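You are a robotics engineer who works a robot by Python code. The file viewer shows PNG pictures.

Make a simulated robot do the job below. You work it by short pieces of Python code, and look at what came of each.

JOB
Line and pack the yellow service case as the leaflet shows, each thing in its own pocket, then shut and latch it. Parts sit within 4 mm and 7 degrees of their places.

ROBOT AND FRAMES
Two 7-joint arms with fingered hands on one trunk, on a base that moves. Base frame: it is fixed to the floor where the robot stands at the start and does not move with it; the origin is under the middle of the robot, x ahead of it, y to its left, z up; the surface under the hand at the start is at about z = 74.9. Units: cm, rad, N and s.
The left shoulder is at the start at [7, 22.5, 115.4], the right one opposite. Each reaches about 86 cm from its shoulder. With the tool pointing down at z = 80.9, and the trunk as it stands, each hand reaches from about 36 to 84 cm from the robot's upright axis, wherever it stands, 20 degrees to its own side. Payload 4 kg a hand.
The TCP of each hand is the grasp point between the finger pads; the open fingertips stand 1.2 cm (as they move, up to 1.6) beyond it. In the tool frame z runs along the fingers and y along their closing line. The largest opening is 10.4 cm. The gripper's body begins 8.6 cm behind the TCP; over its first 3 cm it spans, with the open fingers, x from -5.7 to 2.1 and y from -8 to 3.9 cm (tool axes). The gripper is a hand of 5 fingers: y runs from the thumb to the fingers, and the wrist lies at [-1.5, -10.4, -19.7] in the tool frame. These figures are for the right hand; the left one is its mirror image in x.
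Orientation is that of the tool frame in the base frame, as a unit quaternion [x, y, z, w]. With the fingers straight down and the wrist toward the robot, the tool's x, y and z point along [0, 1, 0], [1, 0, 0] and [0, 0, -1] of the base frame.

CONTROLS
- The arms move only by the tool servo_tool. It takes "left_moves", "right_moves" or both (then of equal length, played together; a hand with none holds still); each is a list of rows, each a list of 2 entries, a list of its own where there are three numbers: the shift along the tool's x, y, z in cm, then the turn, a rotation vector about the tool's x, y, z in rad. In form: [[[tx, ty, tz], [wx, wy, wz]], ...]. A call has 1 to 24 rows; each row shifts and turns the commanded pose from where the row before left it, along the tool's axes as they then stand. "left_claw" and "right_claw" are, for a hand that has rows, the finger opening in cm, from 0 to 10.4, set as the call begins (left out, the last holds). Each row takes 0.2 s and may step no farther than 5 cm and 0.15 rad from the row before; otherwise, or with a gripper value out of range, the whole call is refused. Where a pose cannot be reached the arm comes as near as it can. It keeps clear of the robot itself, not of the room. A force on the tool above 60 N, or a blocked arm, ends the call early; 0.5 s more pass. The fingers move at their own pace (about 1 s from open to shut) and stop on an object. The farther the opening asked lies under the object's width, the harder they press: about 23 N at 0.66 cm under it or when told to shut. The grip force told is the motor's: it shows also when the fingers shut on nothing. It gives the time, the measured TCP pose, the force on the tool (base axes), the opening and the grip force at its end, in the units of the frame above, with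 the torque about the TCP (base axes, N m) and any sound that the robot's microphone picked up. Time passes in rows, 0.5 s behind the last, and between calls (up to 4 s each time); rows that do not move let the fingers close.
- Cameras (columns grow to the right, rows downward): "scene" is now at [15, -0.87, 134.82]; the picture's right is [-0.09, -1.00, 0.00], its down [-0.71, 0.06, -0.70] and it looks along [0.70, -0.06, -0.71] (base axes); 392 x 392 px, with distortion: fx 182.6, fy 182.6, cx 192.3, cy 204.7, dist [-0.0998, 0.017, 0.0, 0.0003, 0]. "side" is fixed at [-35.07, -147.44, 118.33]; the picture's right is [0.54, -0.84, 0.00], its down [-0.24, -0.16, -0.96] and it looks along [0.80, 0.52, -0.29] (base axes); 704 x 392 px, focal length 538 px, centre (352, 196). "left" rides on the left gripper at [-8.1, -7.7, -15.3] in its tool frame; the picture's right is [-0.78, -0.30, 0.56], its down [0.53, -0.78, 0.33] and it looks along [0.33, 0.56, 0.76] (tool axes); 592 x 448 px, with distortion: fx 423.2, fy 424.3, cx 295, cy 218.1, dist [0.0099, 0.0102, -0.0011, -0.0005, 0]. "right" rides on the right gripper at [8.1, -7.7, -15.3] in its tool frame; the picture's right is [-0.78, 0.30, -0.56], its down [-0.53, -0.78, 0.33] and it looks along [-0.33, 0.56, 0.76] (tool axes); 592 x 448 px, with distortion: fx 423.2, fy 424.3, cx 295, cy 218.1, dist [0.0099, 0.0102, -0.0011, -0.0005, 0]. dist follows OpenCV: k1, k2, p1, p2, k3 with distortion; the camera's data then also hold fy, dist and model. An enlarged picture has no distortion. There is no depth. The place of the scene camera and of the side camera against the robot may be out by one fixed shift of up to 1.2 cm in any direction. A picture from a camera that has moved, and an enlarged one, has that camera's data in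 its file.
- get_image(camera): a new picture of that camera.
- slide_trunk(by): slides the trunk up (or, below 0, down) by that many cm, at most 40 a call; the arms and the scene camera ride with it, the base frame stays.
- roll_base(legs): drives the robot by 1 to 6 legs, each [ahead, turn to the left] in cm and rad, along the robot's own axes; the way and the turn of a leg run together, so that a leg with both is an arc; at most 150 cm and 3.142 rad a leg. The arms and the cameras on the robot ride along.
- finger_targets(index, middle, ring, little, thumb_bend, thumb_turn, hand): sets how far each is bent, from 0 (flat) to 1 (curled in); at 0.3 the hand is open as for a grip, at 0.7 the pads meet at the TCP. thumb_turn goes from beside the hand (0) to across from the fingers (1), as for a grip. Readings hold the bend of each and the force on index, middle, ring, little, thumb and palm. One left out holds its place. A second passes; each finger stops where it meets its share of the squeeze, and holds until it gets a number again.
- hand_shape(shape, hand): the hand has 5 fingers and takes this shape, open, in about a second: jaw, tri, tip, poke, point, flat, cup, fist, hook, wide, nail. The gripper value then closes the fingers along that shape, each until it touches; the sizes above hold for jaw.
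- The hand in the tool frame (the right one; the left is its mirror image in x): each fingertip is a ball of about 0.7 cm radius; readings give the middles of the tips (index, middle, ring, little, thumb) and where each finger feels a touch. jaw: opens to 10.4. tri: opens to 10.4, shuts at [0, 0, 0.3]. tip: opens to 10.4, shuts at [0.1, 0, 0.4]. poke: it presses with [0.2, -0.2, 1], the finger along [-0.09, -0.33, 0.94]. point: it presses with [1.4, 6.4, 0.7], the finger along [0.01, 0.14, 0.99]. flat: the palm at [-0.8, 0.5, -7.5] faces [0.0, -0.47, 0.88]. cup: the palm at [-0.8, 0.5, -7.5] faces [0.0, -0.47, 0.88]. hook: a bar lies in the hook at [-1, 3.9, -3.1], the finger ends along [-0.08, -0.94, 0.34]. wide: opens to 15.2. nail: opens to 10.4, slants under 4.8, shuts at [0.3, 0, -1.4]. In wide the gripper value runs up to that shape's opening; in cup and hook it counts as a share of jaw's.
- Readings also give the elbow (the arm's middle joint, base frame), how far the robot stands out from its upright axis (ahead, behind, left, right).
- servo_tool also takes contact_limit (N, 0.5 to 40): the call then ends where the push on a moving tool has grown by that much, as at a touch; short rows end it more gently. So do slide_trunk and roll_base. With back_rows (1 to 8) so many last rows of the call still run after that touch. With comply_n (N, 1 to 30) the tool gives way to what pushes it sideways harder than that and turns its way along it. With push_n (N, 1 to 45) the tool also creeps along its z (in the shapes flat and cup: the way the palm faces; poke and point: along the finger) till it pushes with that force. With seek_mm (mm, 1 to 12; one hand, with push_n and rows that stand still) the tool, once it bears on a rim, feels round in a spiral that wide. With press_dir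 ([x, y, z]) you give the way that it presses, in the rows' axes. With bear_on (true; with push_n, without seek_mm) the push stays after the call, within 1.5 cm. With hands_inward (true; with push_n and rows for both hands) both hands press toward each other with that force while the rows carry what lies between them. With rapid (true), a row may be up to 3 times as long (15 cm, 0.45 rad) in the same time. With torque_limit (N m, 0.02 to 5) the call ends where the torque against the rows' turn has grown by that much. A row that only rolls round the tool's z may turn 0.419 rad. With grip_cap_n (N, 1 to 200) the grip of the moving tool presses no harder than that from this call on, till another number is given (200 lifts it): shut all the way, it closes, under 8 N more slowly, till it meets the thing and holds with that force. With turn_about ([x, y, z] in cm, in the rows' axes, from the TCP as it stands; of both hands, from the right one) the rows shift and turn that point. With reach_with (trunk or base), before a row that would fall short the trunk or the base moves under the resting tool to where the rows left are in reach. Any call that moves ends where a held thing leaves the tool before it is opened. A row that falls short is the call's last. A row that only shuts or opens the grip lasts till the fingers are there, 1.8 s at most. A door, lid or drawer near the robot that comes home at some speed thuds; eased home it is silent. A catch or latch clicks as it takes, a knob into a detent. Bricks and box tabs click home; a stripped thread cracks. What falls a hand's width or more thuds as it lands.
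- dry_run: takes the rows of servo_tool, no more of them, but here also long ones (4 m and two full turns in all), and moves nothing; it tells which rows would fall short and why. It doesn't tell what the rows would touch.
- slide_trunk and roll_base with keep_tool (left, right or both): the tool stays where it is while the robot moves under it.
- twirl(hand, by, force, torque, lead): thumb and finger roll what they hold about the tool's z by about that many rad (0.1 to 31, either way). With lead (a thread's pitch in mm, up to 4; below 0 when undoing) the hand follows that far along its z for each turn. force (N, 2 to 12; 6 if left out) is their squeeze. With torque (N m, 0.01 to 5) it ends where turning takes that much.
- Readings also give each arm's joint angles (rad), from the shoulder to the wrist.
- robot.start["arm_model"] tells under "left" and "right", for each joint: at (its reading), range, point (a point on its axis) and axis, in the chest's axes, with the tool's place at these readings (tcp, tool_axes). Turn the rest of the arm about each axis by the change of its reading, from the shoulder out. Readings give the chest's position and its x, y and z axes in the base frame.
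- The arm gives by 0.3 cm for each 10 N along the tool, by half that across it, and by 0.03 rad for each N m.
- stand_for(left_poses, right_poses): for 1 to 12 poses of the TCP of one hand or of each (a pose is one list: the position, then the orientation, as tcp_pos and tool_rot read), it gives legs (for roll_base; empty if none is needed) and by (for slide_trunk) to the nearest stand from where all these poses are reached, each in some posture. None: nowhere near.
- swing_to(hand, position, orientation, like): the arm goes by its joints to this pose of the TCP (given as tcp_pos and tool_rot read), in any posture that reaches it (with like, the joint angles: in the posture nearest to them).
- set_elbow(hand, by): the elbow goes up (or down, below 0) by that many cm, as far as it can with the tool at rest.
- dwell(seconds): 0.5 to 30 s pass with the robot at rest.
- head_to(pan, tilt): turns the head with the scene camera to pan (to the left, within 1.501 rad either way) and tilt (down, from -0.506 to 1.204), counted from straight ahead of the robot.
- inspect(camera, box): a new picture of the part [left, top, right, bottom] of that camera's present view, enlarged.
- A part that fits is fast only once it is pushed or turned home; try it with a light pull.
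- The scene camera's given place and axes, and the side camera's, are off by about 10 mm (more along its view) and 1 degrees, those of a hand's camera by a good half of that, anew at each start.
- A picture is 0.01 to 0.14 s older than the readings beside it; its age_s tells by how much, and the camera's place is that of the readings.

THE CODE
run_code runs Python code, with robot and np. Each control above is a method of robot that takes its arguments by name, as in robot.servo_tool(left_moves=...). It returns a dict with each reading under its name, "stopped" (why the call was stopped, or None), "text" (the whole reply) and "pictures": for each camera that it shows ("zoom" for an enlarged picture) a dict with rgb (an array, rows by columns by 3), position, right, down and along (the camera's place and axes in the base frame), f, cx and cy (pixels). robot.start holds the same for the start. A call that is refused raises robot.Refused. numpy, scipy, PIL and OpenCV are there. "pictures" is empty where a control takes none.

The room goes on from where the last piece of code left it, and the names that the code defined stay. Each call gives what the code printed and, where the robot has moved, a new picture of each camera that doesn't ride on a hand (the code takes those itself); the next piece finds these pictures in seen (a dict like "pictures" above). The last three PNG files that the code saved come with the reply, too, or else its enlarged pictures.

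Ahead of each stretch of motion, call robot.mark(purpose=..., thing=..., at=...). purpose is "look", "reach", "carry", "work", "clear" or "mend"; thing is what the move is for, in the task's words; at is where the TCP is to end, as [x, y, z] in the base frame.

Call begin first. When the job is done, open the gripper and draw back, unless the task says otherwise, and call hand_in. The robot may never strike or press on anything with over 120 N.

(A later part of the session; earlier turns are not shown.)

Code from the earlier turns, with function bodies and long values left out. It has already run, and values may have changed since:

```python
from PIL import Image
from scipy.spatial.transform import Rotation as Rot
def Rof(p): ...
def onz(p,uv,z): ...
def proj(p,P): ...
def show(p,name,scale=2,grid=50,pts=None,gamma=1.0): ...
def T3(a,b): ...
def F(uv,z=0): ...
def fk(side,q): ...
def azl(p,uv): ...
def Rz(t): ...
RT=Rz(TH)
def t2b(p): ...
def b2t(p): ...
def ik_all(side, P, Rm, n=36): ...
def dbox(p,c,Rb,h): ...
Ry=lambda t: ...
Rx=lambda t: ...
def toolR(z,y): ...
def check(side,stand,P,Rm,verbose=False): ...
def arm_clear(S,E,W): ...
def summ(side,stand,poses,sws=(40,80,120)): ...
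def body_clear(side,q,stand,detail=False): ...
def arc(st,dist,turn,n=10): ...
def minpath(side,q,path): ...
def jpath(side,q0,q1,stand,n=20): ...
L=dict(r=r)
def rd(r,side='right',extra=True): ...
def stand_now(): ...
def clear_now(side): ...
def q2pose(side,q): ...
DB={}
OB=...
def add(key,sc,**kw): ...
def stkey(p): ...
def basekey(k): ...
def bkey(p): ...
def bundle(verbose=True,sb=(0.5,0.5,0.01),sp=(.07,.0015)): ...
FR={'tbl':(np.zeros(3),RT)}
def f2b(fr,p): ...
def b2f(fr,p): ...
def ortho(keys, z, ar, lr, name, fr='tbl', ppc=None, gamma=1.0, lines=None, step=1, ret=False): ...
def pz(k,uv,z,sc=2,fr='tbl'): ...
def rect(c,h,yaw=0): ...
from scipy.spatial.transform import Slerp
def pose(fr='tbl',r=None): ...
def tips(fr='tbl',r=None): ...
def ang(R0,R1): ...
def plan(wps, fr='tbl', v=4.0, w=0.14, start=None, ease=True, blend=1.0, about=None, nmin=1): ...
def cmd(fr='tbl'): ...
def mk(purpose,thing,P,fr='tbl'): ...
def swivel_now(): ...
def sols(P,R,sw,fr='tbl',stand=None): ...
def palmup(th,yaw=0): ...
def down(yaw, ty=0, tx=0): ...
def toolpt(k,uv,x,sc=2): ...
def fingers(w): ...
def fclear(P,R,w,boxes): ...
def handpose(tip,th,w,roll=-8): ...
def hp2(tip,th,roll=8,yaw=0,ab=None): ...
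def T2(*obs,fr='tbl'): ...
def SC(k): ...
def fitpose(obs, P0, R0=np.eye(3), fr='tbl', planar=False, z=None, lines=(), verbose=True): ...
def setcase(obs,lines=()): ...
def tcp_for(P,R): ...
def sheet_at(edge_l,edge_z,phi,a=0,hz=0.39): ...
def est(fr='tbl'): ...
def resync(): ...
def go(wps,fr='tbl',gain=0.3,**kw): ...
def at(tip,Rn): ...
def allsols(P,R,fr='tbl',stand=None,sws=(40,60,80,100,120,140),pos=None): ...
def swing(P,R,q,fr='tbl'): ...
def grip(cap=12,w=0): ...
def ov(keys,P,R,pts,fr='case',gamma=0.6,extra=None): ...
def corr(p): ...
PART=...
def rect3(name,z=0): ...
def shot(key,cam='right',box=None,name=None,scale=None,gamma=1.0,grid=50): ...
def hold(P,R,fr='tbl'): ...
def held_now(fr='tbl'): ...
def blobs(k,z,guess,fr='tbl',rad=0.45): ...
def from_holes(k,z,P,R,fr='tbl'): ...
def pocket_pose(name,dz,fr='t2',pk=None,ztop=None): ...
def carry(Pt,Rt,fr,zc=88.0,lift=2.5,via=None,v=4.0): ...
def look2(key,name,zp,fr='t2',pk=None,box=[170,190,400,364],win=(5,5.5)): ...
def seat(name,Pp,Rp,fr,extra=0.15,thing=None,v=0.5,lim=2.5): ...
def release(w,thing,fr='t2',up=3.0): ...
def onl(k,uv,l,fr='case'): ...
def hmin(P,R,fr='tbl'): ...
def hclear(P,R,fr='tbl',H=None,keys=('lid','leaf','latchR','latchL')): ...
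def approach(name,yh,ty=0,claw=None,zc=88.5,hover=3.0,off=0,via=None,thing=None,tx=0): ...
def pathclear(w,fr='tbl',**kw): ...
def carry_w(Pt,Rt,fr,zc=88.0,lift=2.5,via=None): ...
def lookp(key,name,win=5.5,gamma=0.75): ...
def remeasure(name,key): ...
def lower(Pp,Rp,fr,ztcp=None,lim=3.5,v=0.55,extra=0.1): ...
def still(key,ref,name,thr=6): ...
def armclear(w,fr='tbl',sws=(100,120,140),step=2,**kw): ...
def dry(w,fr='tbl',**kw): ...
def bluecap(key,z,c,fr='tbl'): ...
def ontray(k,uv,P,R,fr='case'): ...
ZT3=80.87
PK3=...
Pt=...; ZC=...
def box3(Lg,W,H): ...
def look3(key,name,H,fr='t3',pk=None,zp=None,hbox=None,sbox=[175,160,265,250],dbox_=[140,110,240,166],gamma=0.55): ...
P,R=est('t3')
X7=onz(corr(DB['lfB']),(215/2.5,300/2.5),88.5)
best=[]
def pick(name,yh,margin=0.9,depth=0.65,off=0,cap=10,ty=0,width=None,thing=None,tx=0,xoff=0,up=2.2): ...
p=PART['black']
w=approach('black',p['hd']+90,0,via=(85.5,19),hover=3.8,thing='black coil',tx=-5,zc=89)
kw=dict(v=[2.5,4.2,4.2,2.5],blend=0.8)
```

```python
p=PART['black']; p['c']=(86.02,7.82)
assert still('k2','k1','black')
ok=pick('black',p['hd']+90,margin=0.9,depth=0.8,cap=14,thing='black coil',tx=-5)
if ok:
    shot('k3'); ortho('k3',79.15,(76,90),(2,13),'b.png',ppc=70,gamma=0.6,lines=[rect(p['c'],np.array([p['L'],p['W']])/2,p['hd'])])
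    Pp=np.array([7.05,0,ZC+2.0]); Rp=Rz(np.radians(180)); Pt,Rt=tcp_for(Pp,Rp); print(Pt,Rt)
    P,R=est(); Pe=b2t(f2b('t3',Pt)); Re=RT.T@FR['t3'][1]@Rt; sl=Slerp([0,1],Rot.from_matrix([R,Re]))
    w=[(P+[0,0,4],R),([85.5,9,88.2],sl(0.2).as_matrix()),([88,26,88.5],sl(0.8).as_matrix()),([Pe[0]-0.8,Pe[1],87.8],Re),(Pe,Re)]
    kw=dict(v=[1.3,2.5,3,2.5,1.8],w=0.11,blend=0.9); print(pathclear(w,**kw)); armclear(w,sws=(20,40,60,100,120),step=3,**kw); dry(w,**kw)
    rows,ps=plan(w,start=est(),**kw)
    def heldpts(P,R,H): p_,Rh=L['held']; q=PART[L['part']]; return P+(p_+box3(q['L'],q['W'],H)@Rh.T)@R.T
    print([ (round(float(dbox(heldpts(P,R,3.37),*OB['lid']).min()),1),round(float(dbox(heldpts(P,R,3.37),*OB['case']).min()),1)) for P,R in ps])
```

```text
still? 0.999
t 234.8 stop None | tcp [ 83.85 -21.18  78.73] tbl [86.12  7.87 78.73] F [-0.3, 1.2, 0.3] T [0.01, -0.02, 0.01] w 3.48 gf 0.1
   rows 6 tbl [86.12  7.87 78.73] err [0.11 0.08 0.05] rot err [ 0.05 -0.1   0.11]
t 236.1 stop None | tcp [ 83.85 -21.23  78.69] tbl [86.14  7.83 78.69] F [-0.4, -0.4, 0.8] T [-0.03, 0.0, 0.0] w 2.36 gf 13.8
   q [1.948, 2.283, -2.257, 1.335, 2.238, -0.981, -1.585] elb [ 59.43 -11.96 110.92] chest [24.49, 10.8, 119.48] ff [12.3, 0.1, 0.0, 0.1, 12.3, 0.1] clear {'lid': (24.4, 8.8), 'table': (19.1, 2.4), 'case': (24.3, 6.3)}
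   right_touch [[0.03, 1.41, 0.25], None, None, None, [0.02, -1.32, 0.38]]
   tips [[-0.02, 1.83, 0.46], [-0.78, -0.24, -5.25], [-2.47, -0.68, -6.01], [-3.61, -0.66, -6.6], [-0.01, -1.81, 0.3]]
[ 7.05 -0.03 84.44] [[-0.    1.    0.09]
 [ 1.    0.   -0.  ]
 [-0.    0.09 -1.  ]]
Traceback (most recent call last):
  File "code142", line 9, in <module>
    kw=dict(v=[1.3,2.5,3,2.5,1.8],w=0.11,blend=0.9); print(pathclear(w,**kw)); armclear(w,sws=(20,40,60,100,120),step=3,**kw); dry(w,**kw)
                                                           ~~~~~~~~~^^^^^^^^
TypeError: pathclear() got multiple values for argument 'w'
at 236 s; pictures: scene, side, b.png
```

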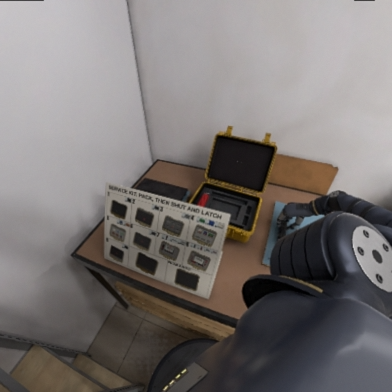

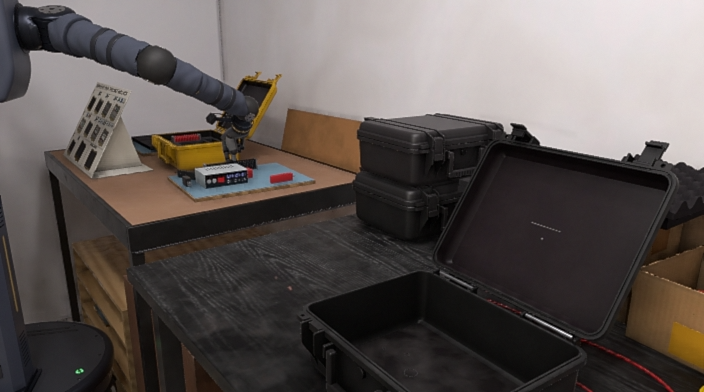

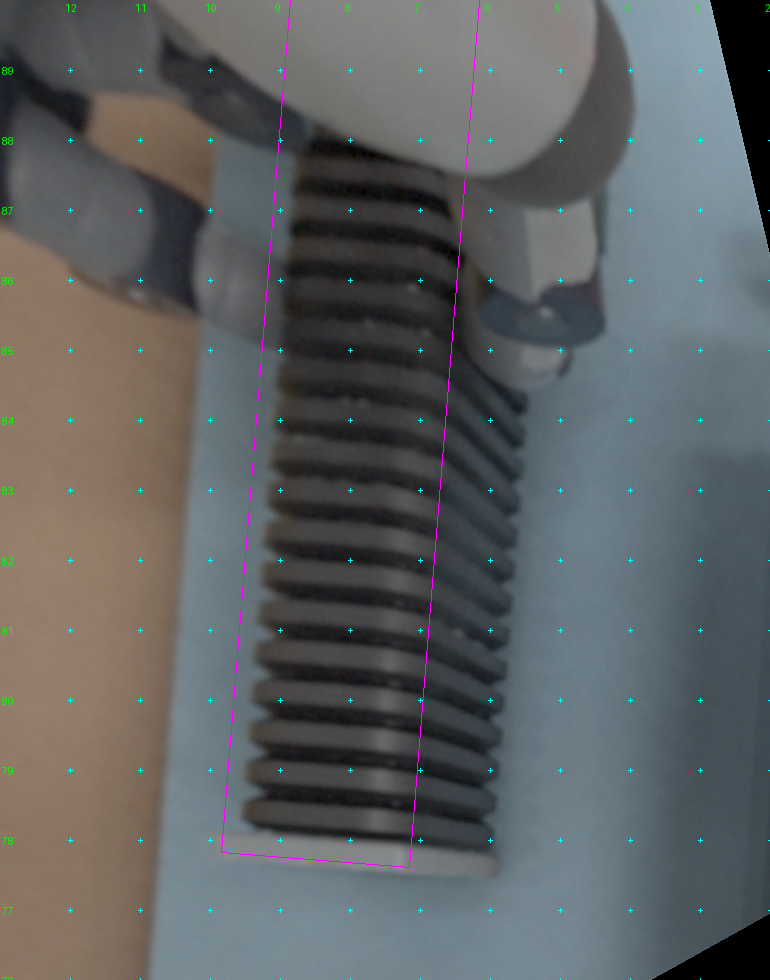

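```python
def pathclear(wps,fr='tbl',**kw):
    rows,ps=plan(wps,fr,start=est(fr),**kw); c=[hmin(P,R,fr) for P,R in ps]
    return len(rows),{k:min(x[k] for x in c) for k in c[0]}
def armclear(wps,fr='tbl',sws=(100,120,140),step=2,**kw):
    rows,ps=plan(wps,fr,start=est(fr),**kw)
    for P,R in ps[::step]+[ps[-1]]:
        d,res=check('right',stand_now(),b2t(f2b(fr,P)),RT.T@FR[fr][1]@R)
        print('  ',np.round(P,0).tolist(),round(d),{s:(c,round(float(q[6]),1)) for s,c,q,mg in res if s in sws and q[5]<0})
def dry(wps,fr='tbl',**kw):
    rows,ps=plan(wps,fr,start=est(fr),**kw); r=robot.dry_run(right_moves=rows[:24]); print(len(rows),r['text'][:700].split('right fingertips')[0]); return 'every row is in reach' in r['text']
def heldpts(P,R,H): p_,Rh=L['held']; q=PART[L['part']]; return P+(p_+box3(q['L'],q['W'],H)@Rh.T)@R.T
def heldclear(wps,H,**kw):
    rows,ps=plan(wps,start=est(),**kw); o=[(round(float(dbox(heldpts(P,R,H),*OB['lid']).min()),1),round(float(dbox(heldpts(P,R,H),*OB['case']).min()),1)) for P,R in ps]; print(o); return o
print(pathclear(w,**kw)); armclear(w,sws=(20,40,60,100,120),step=3,**kw); okd=dry(w,**kw); hc=heldclear(w,3.37,**kw)
if okd and min(h[0] for h in hc)>1 and min(h[1] for h in hc[:-4])>0.8:
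    mk('carry','black coil',Pt-[0,0,2],'t3'); go(w,**kw); print(swivel_now()); look3('k4','black',3.3)
```

```text
(21, {'lid': (0.9, 0), 'leaf': (9.4, 6), 'latchR': (15.9, 5), 'latchL': (17.6, 5)})
   [86.0, 8.0, 79.0] 53 {20: (12.2, -1.5), 40: (15.0, -1.4), 60: (19.0, -1.4), 100: (19.0, -1.6), 120: (19.0, -1.8)}
   [86.0, 8.0, 82.0] 52 {20: (12.7, -1.4), 40: (15.7, -1.4), 60: (20.4, -1.4), 100: (22.2, -1.5), 120: (22.2, -1.8)}
   [86.0, 9.0, 87.0] 46 {20: (12.1, -1.1), 40: (15.7, -1.0), 60: (21.4, -1.0), 100: (23.3, -1.2), 120: (23.3, -1.4)}
   [86.0, 14.0, 88.0] 41 {20: (10.4, -0.7), 40: (14.5, -0.5), 60: (20.8, -0.4), 100: (23.3, -0.4), 120: (23.3, -0.6)}
   [87.0, 20.0, 88.0] 37 {20: (9.3, -0.2), 40: (13.6, -0.0), 60: (19.1, 0.2), 100: (19.1, 0.7), 120: (19.1, 1.2)}
   [88.0, 26.0, 88.0] 36 {20: (9.0, 0.2), 40: (11.2, 0.5), 60: (12.2, 0.8), 100: (12.4, 1.4), 120: (12.4, 1.7)}
   [91.0, 32.0, 88.0] 41 {20: (4.1, 0.6), 40: (7.0, 0.9), 60: (9.2, 1.2), 100: (11.7, 1.7), 120: (11.9, 1.9)}
   [92.0, 33.0, 84.0] 44 {20: (4.2, 0.7), 40: (6.6, 1.0), 60: (8.7, 1.2), 100: (11.4, 1.8), 120: (12.0, 2.0)}
   [92.0, 33.0, 84.0] 44 {20: (4.2, 0.7), 40: (6.6, 1.0), 60: (8.7, 1.2), 100: (11.4, 1.8), 120: (12.0, 2.0)}
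21 every row is in reach

[(11.3, 10.3), (11.1, 10.3), (10.8, 10.3), (10.6, 10.3), (10.7, 9.7), (11.3, 8.6), (11.6, 7.3), (11.4, 5.5), (10.5, 3.2), (9.4, 1.9), (8.3, 1.9), (7.3, 1.9), (6.3, 2.0), (5.4, 2.0), (4.8, 2.0), (4.6, 2.0), (4.5, 1.9), (4.3, 1.7), (4.0, 1.4), (3.6, 0.5), (3.5, -1.1), (3.2, -2.0)]
t 241.0 stop None | tcp [98.2   1.   84.36] tbl [92.29 33.56 84.36] F [0.0, 0.1, -1.5] T [-0.02, -0.02, 0.0] w 2.35 gf 13.7
   q [1.752, 1.487, -2.29, 1.751, 0.66, -1.145, 1.902] elb [ 74.62   6.41 119.33] chest [24.5, 10.81, 119.52] ff [12.2, 0.0, 0.0, 0.1, 12.3, 0.1] clear {'lid': (21.2, 0.9), 'table': (24.7, 8.0), 'case': (16.2, -0.5)}
   right_touch [[-0.02, 1.39, 0.35], None, None, None, [-0.02, -1.3, 0.31]]
   rows 21 tbl [92.29 33.56 84.36] err [-0.03  0.15 -0.08] rot err [-0.03  0.12 -0.21]
(112.37193475677441, 44.091099282637636)
held [ 7.04  0.04 84.87] [  0.06   0.02 179.94]
at 241 s; pictures: scene, side, a.png, b.png, c.png
```

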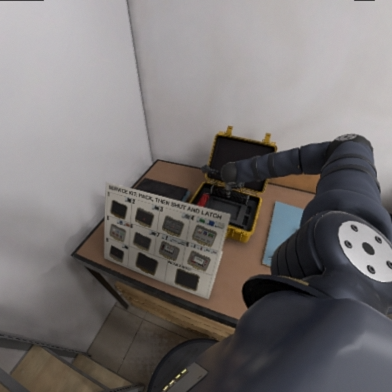

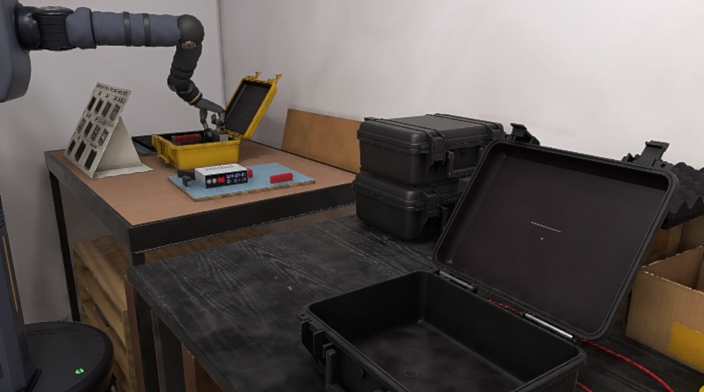

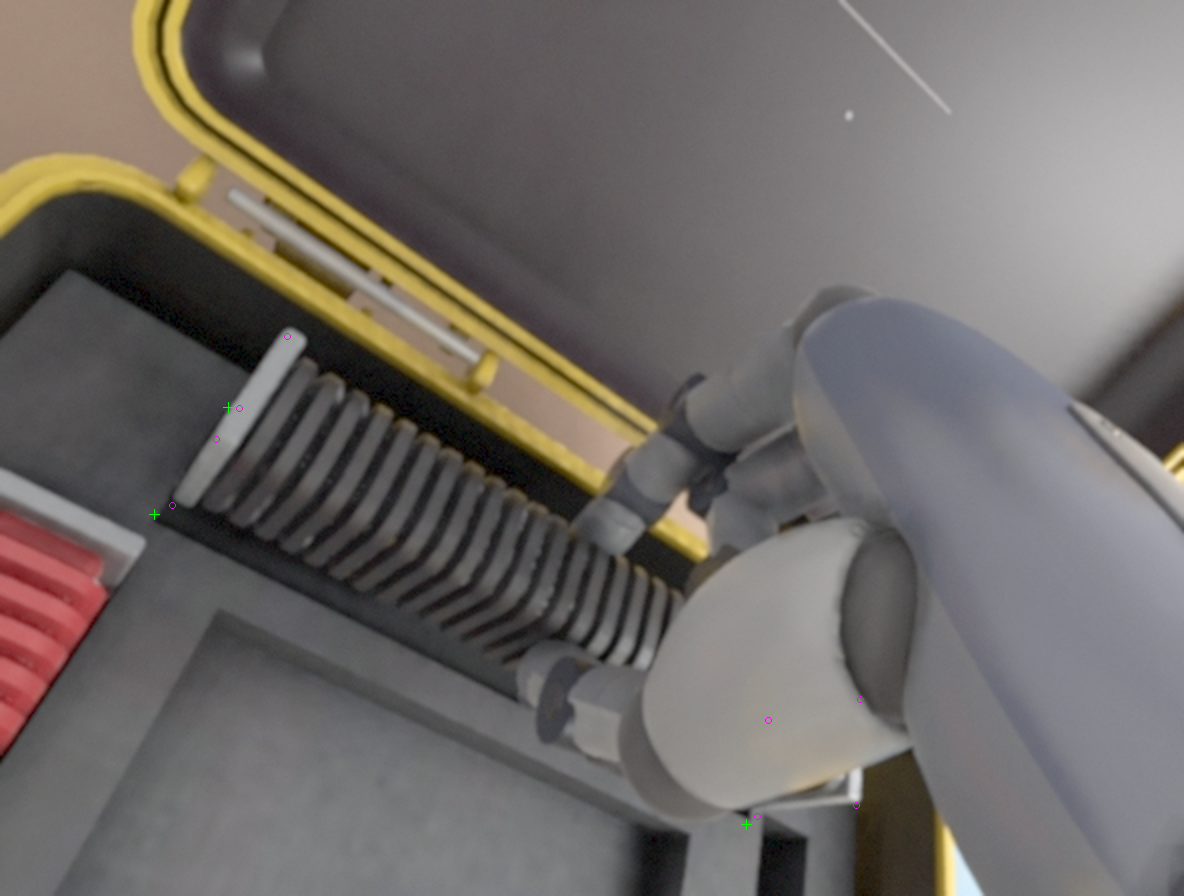

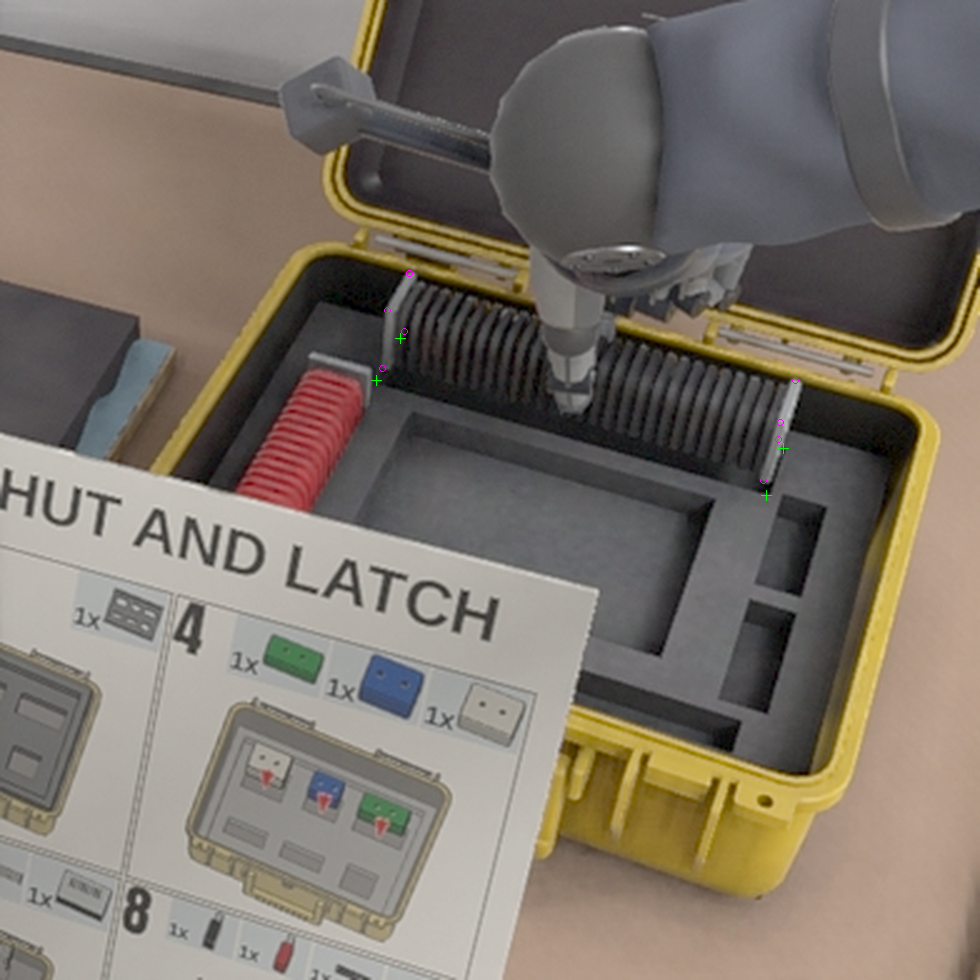

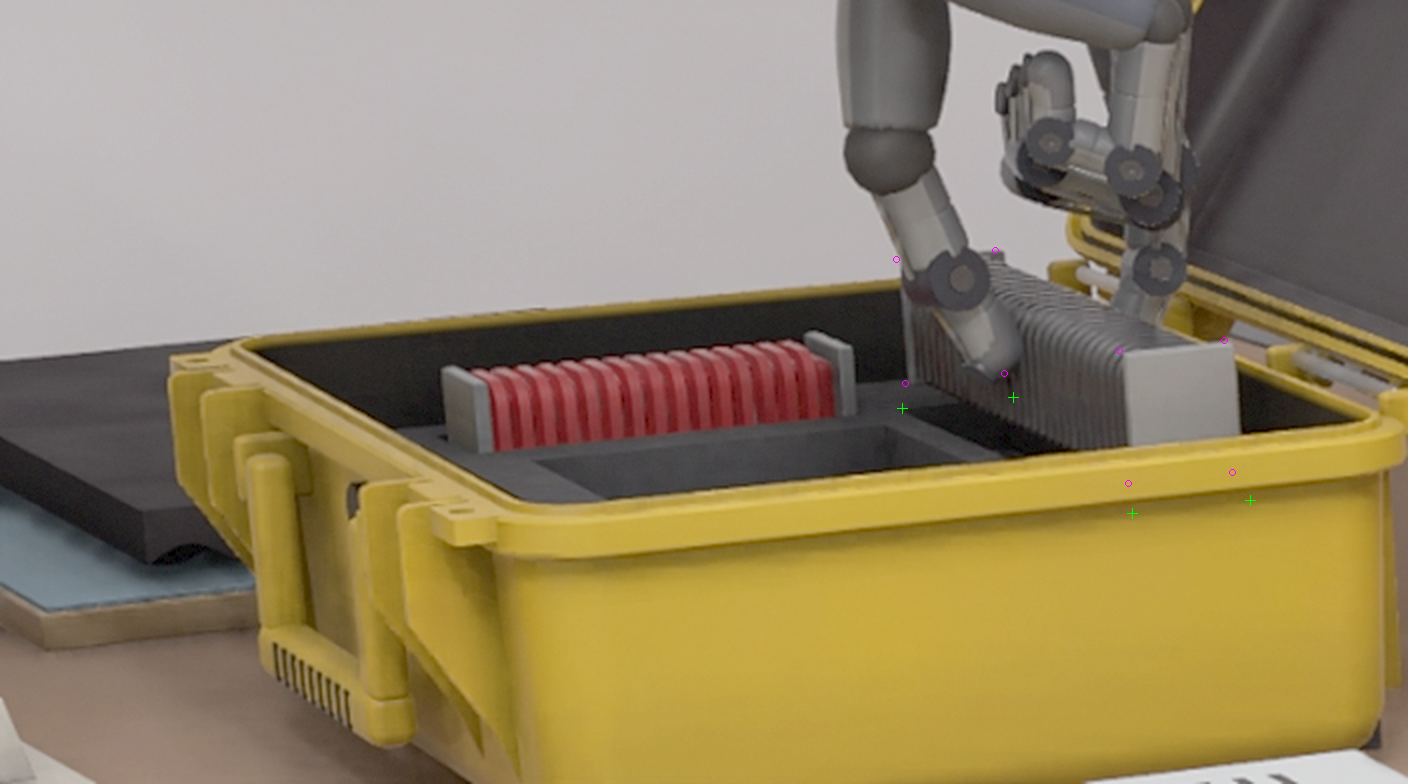

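```python
shot('k5',box=[50,150,230,286]); shot('k6',box=[330,345,466,448])
q=PK3['black']; P,R=held_now('t3'); zb=P[2]-3.35
def pair(keys,z1,z2,ar,lr,name,fr='t3',ppc=110,gamma=0.5,l1=None,l2=None):
    ortho(keys,z1,ar,lr,'t1.png',fr,ppc=ppc,gamma=gamma,lines=l1); ortho(keys,z2,ar,lr,'t2.png',fr,ppc=ppc,gamma=gamma,lines=l2)
    a,b=Image.open('t1.png'),Image.open('t2.png'); im=Image.new('RGB',(a.width*2+10,a.height)); im.paste(a,(0,0)); im.paste(b,(a.width+10,0)); im.save(name)
l1=[rect(P,np.array([2.7,16.66])/2)]; l2=[rect(x,np.array(x[2:4])/2) for x in PK3.values()]
pair('k5',zb,ZT3,(4,10),(5,10.5),'a.png',l1=l1,l2=l2); pair('k6',zb,ZT3,(3.5,9),(-11,-5.5),'b.png',l1=l1,l2=l2)
ortho('k4s',zb,(3,11),(-11,11),'c.png','t3',ppc=55,gamma=0.5,lines=l1)
import os; os.remove('t1.png'); os.remove('t2.png')
```

```text
at 241 s; pictures: a.png, b.png, c.png
```

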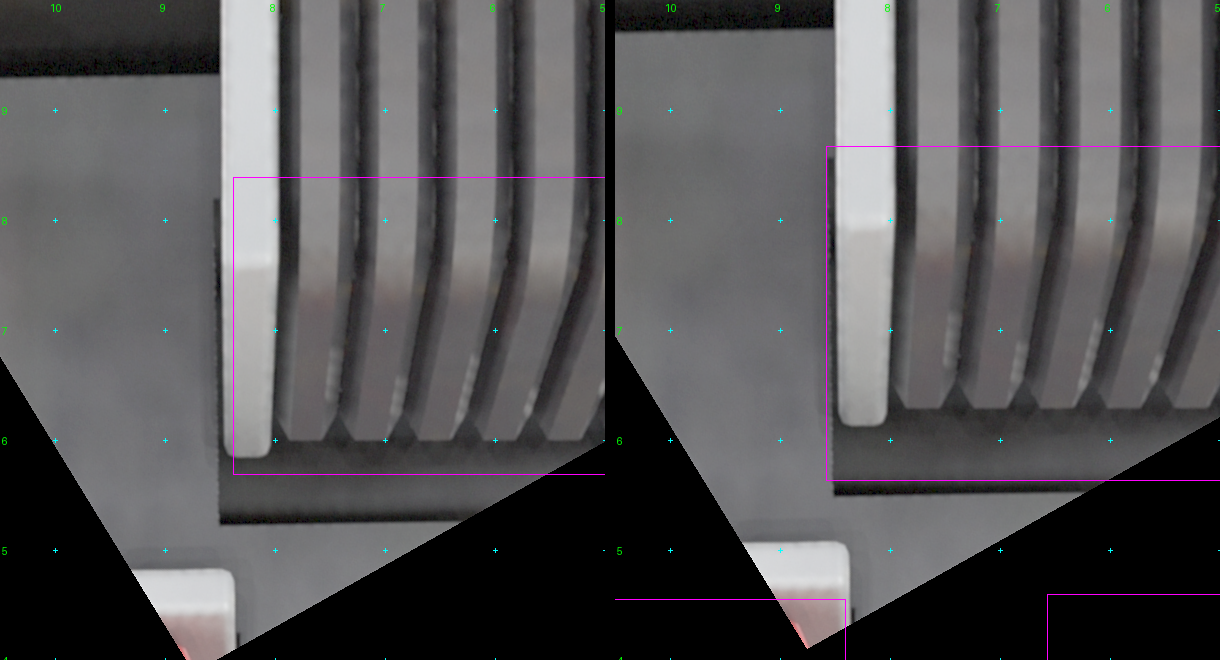

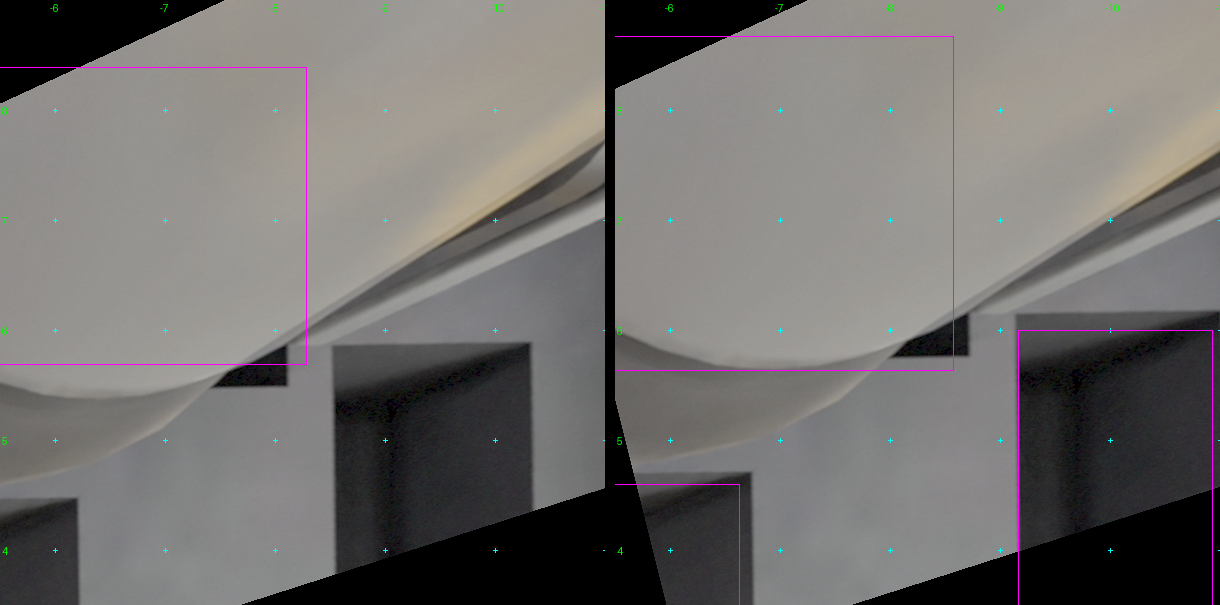

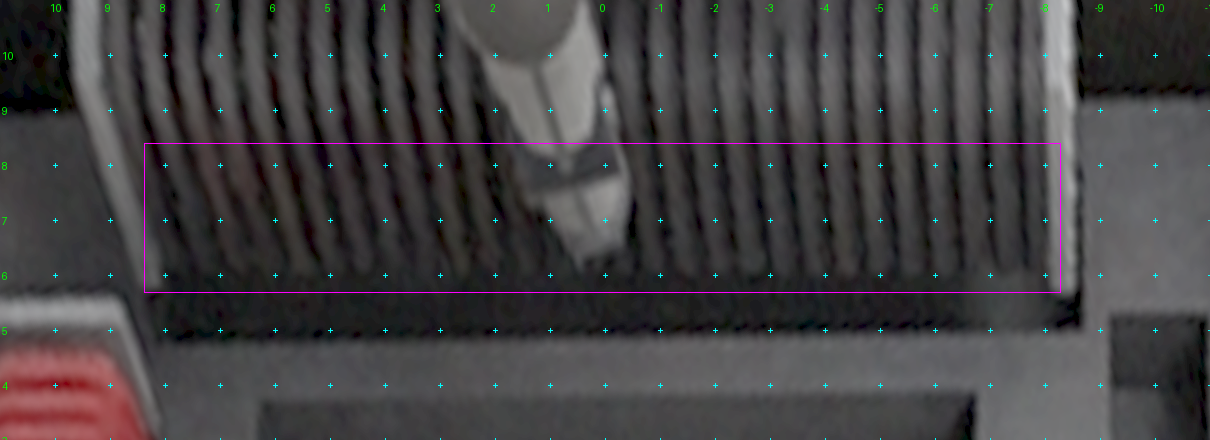

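```python
P,R=est('t3'); Pn=P+[-0.04,-0.1,0]; Rn=Rz(np.radians(0.75))@R
r=go([(Pn-[0,0,0.3],Rn),(Pn-[0,0,2.1],Rn)],fr='t3',v=[0.25,0.45],contact_limit=3,blend=0.2); dz=P[2]-est('t3')[0][2]; print('went down',dz)
shot('k7',box=[50,150,230,286]); shot('k7s','scene',box=[200,180,260,240],name='b.png',gamma=0.55,grid=0); shot('k7d','side',box=[175,118,235,152],name='c.png',gamma=0.5,grid=0)
ortho('k7',ZT3,(4,10),(4,11),'a.png','t3',ppc=110,gamma=0.5,lines=l2)
```

```text
t 242.9 stop stopped in row 7 (right hand): the force on the tool changed by as much as was asked; the commanded pose now lies on the row's line, as far along as the tool got | tcp [98.18  0.72 83.14] tbl [92.37 33.29 83.14] F [-0.5, -0.8, 0.0] T [0.0, -0.02, 0.0] w 2.34 gf 14.1
   q [1.716, 1.478, -2.283, 1.735, 0.648, -1.115, 1.922] elb [ 74.83   6.96 118.26] chest [24.45, 10.79, 119.17] ff [13.0, 0.0, 0.0, 0.1, 13.0, 0.1] clear {'lid': (20.4, 0.4), 'table': (23.5, 6.8), 'case': (15.0, -1.7)}
   right_touch [[-0.05, 1.45, 0.32], None, None, None, [-0.01, -1.28, 0.29]]
   rows 7 t3 [ 7.1  -0.15 83.14] err [ 0.1  -0.06  0.82] rot err [-0.05  0.09 -0.48]
went down 1.2788846826814364
at 243 s; pictures: scene, side, b.png, c.png, a.png
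```

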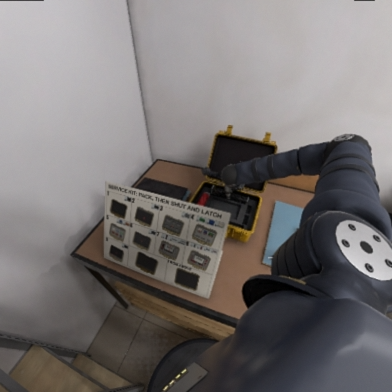

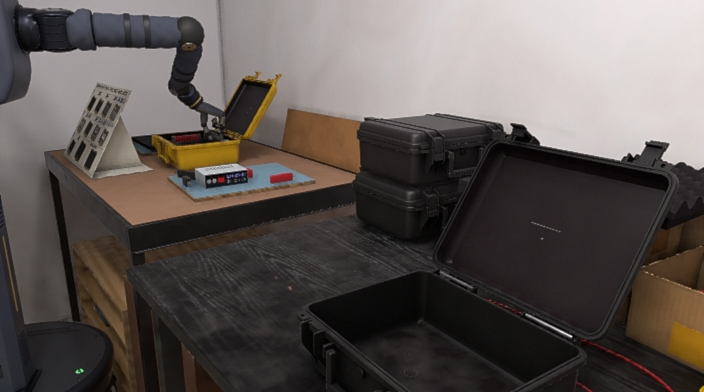

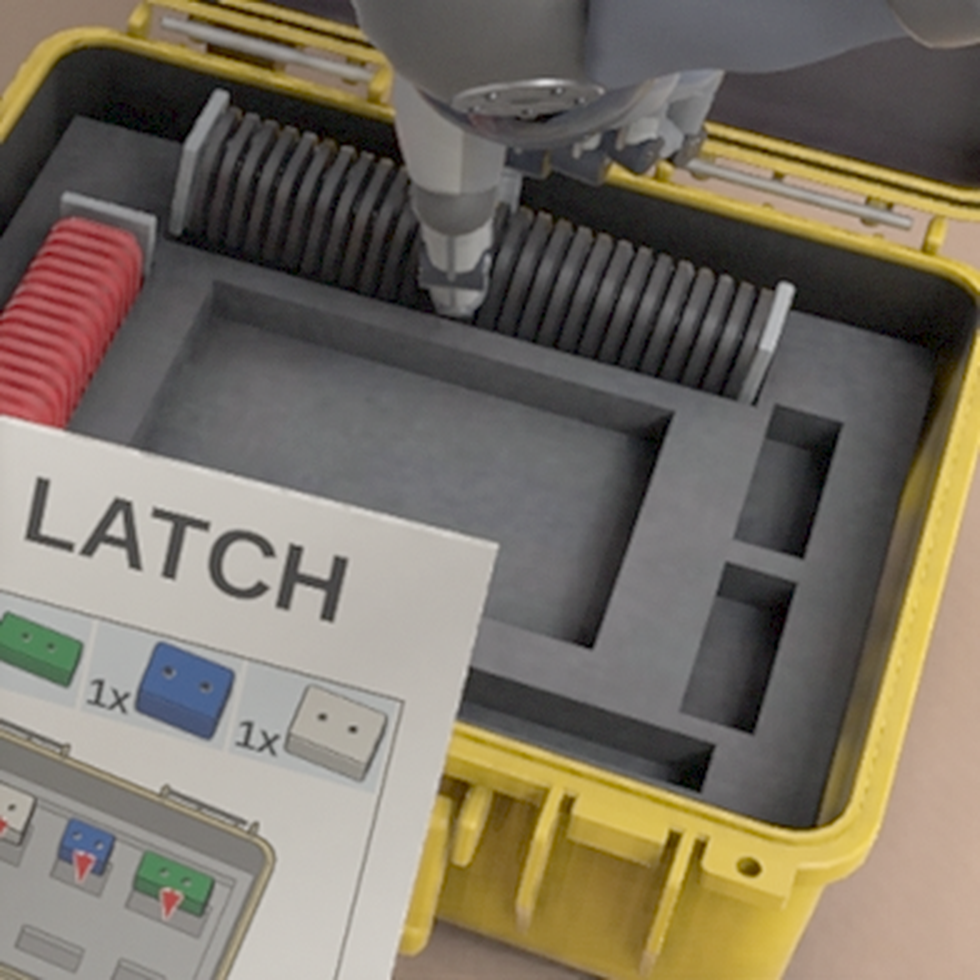

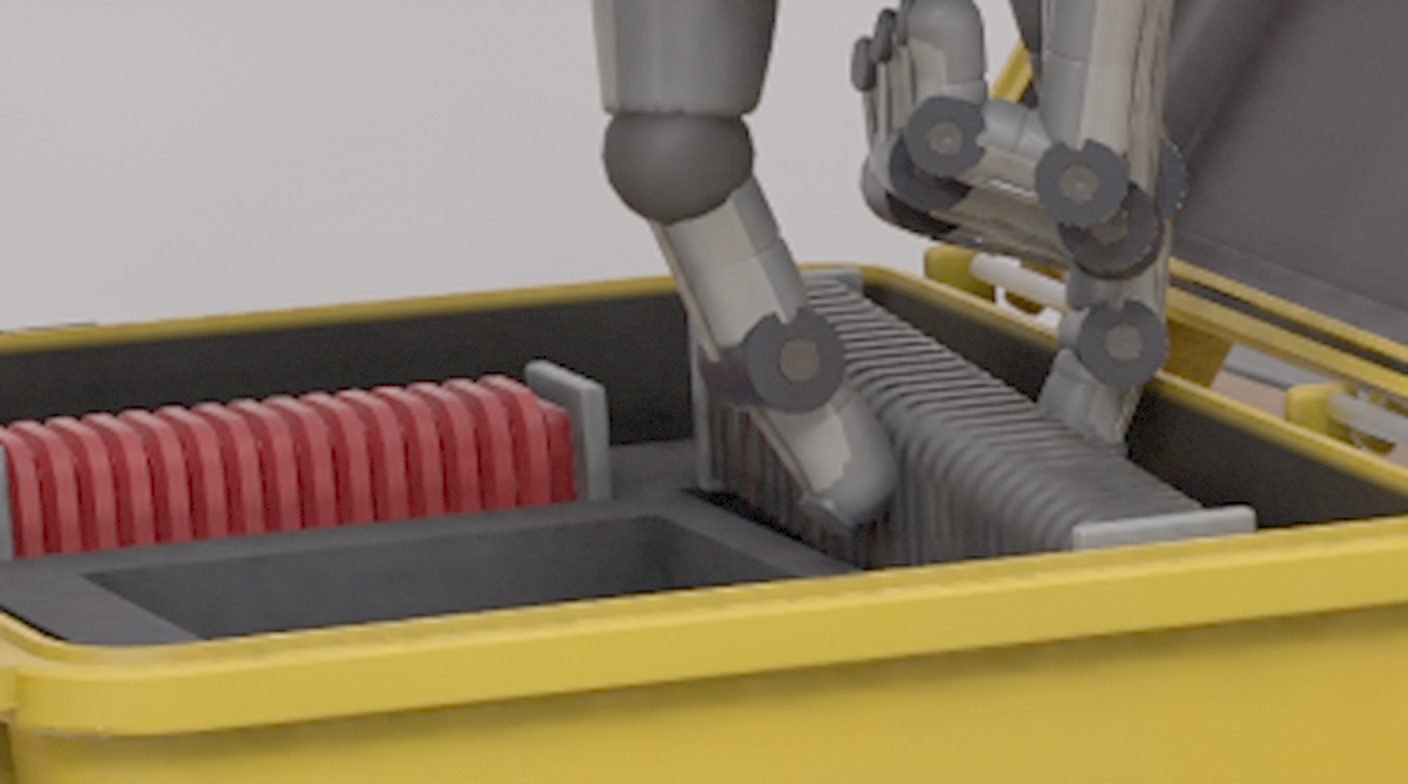

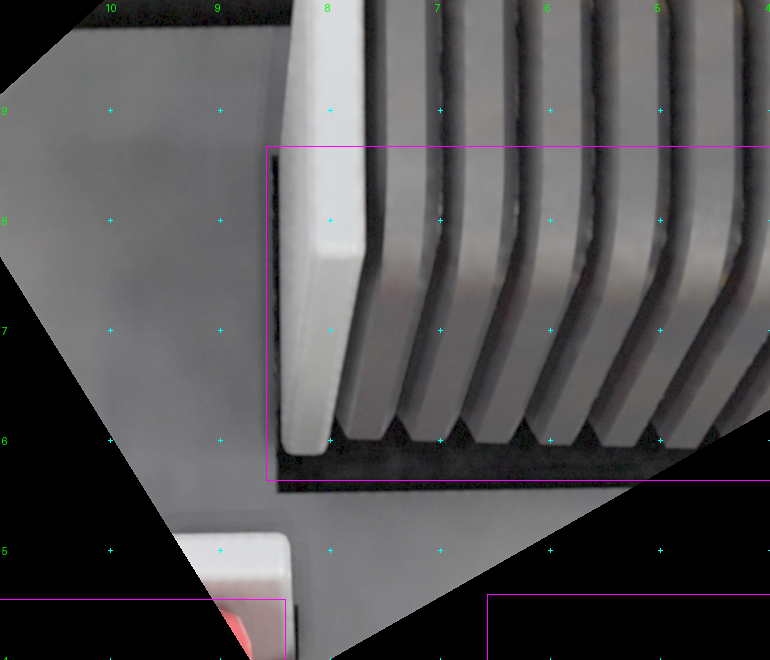

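```python
P,R=est('t3'); Pn=P+[-0.08,-0.03,0]; Rn=Rz(np.radians(1.0))@R
r=go([(Pn+[0,0,0.03],Rn),(Pn-[0,0,0.8],Rn)],fr='t3',v=[0.12,0.35],w=0.012,contact_limit=3.5,blend=0.2); dz=P[2]-est('t3')[0][2]; print('went down',dz)
shot('k8',box=[50,150,230,286]); shot('k8s','scene',box=[200,180,260,240],name='b.png',gamma=0.55,grid=0); shot('k8d','side',box=[175,118,235,152],name='c.png',gamma=0.5,grid=0)
ortho('k8',ZT3,(4,10),(4,11),'a.png','t3',ppc=110,gamma=0.5,lines=l2)
```

```text
t 244.5 stop stopped in row 5 (right hand): the force on the tool changed by as much as was asked; the commanded pose now lies on the row's line, as far along as the tool got | tcp [98.17  0.84 82.75] tbl [92.32 33.4  82.75] F [-3.1, 1.5, 0.2] T [-0.02, -0.07, -0.01] w 2.33 gf 14.1
   q [1.705, 1.482, -2.285, 1.735, 0.632, -1.094, 1.915] elb [ 74.77   6.88 118.15] chest [24.42, 10.83, 119.13] ff [17.4, 0.1, 0.0, 0.0, 14.1, 0.1] clear {'lid': (20.2, 0.2), 'table': (23.1, 6.4), 'case': (14.6, -2.1)}
   right_touch [[-0.01, 1.41, 0.31], None, None, None, [0.02, -1.38, 0.3]]
   rows 5 t3 [ 7.04 -0.05 82.75] err [0.02 0.14 0.41] rot err [-0.03 -0.16  0.4 ]
went down 0.39000000000000057
at 244 s; pictures: scene, side, b.png, c.png, a.png
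```

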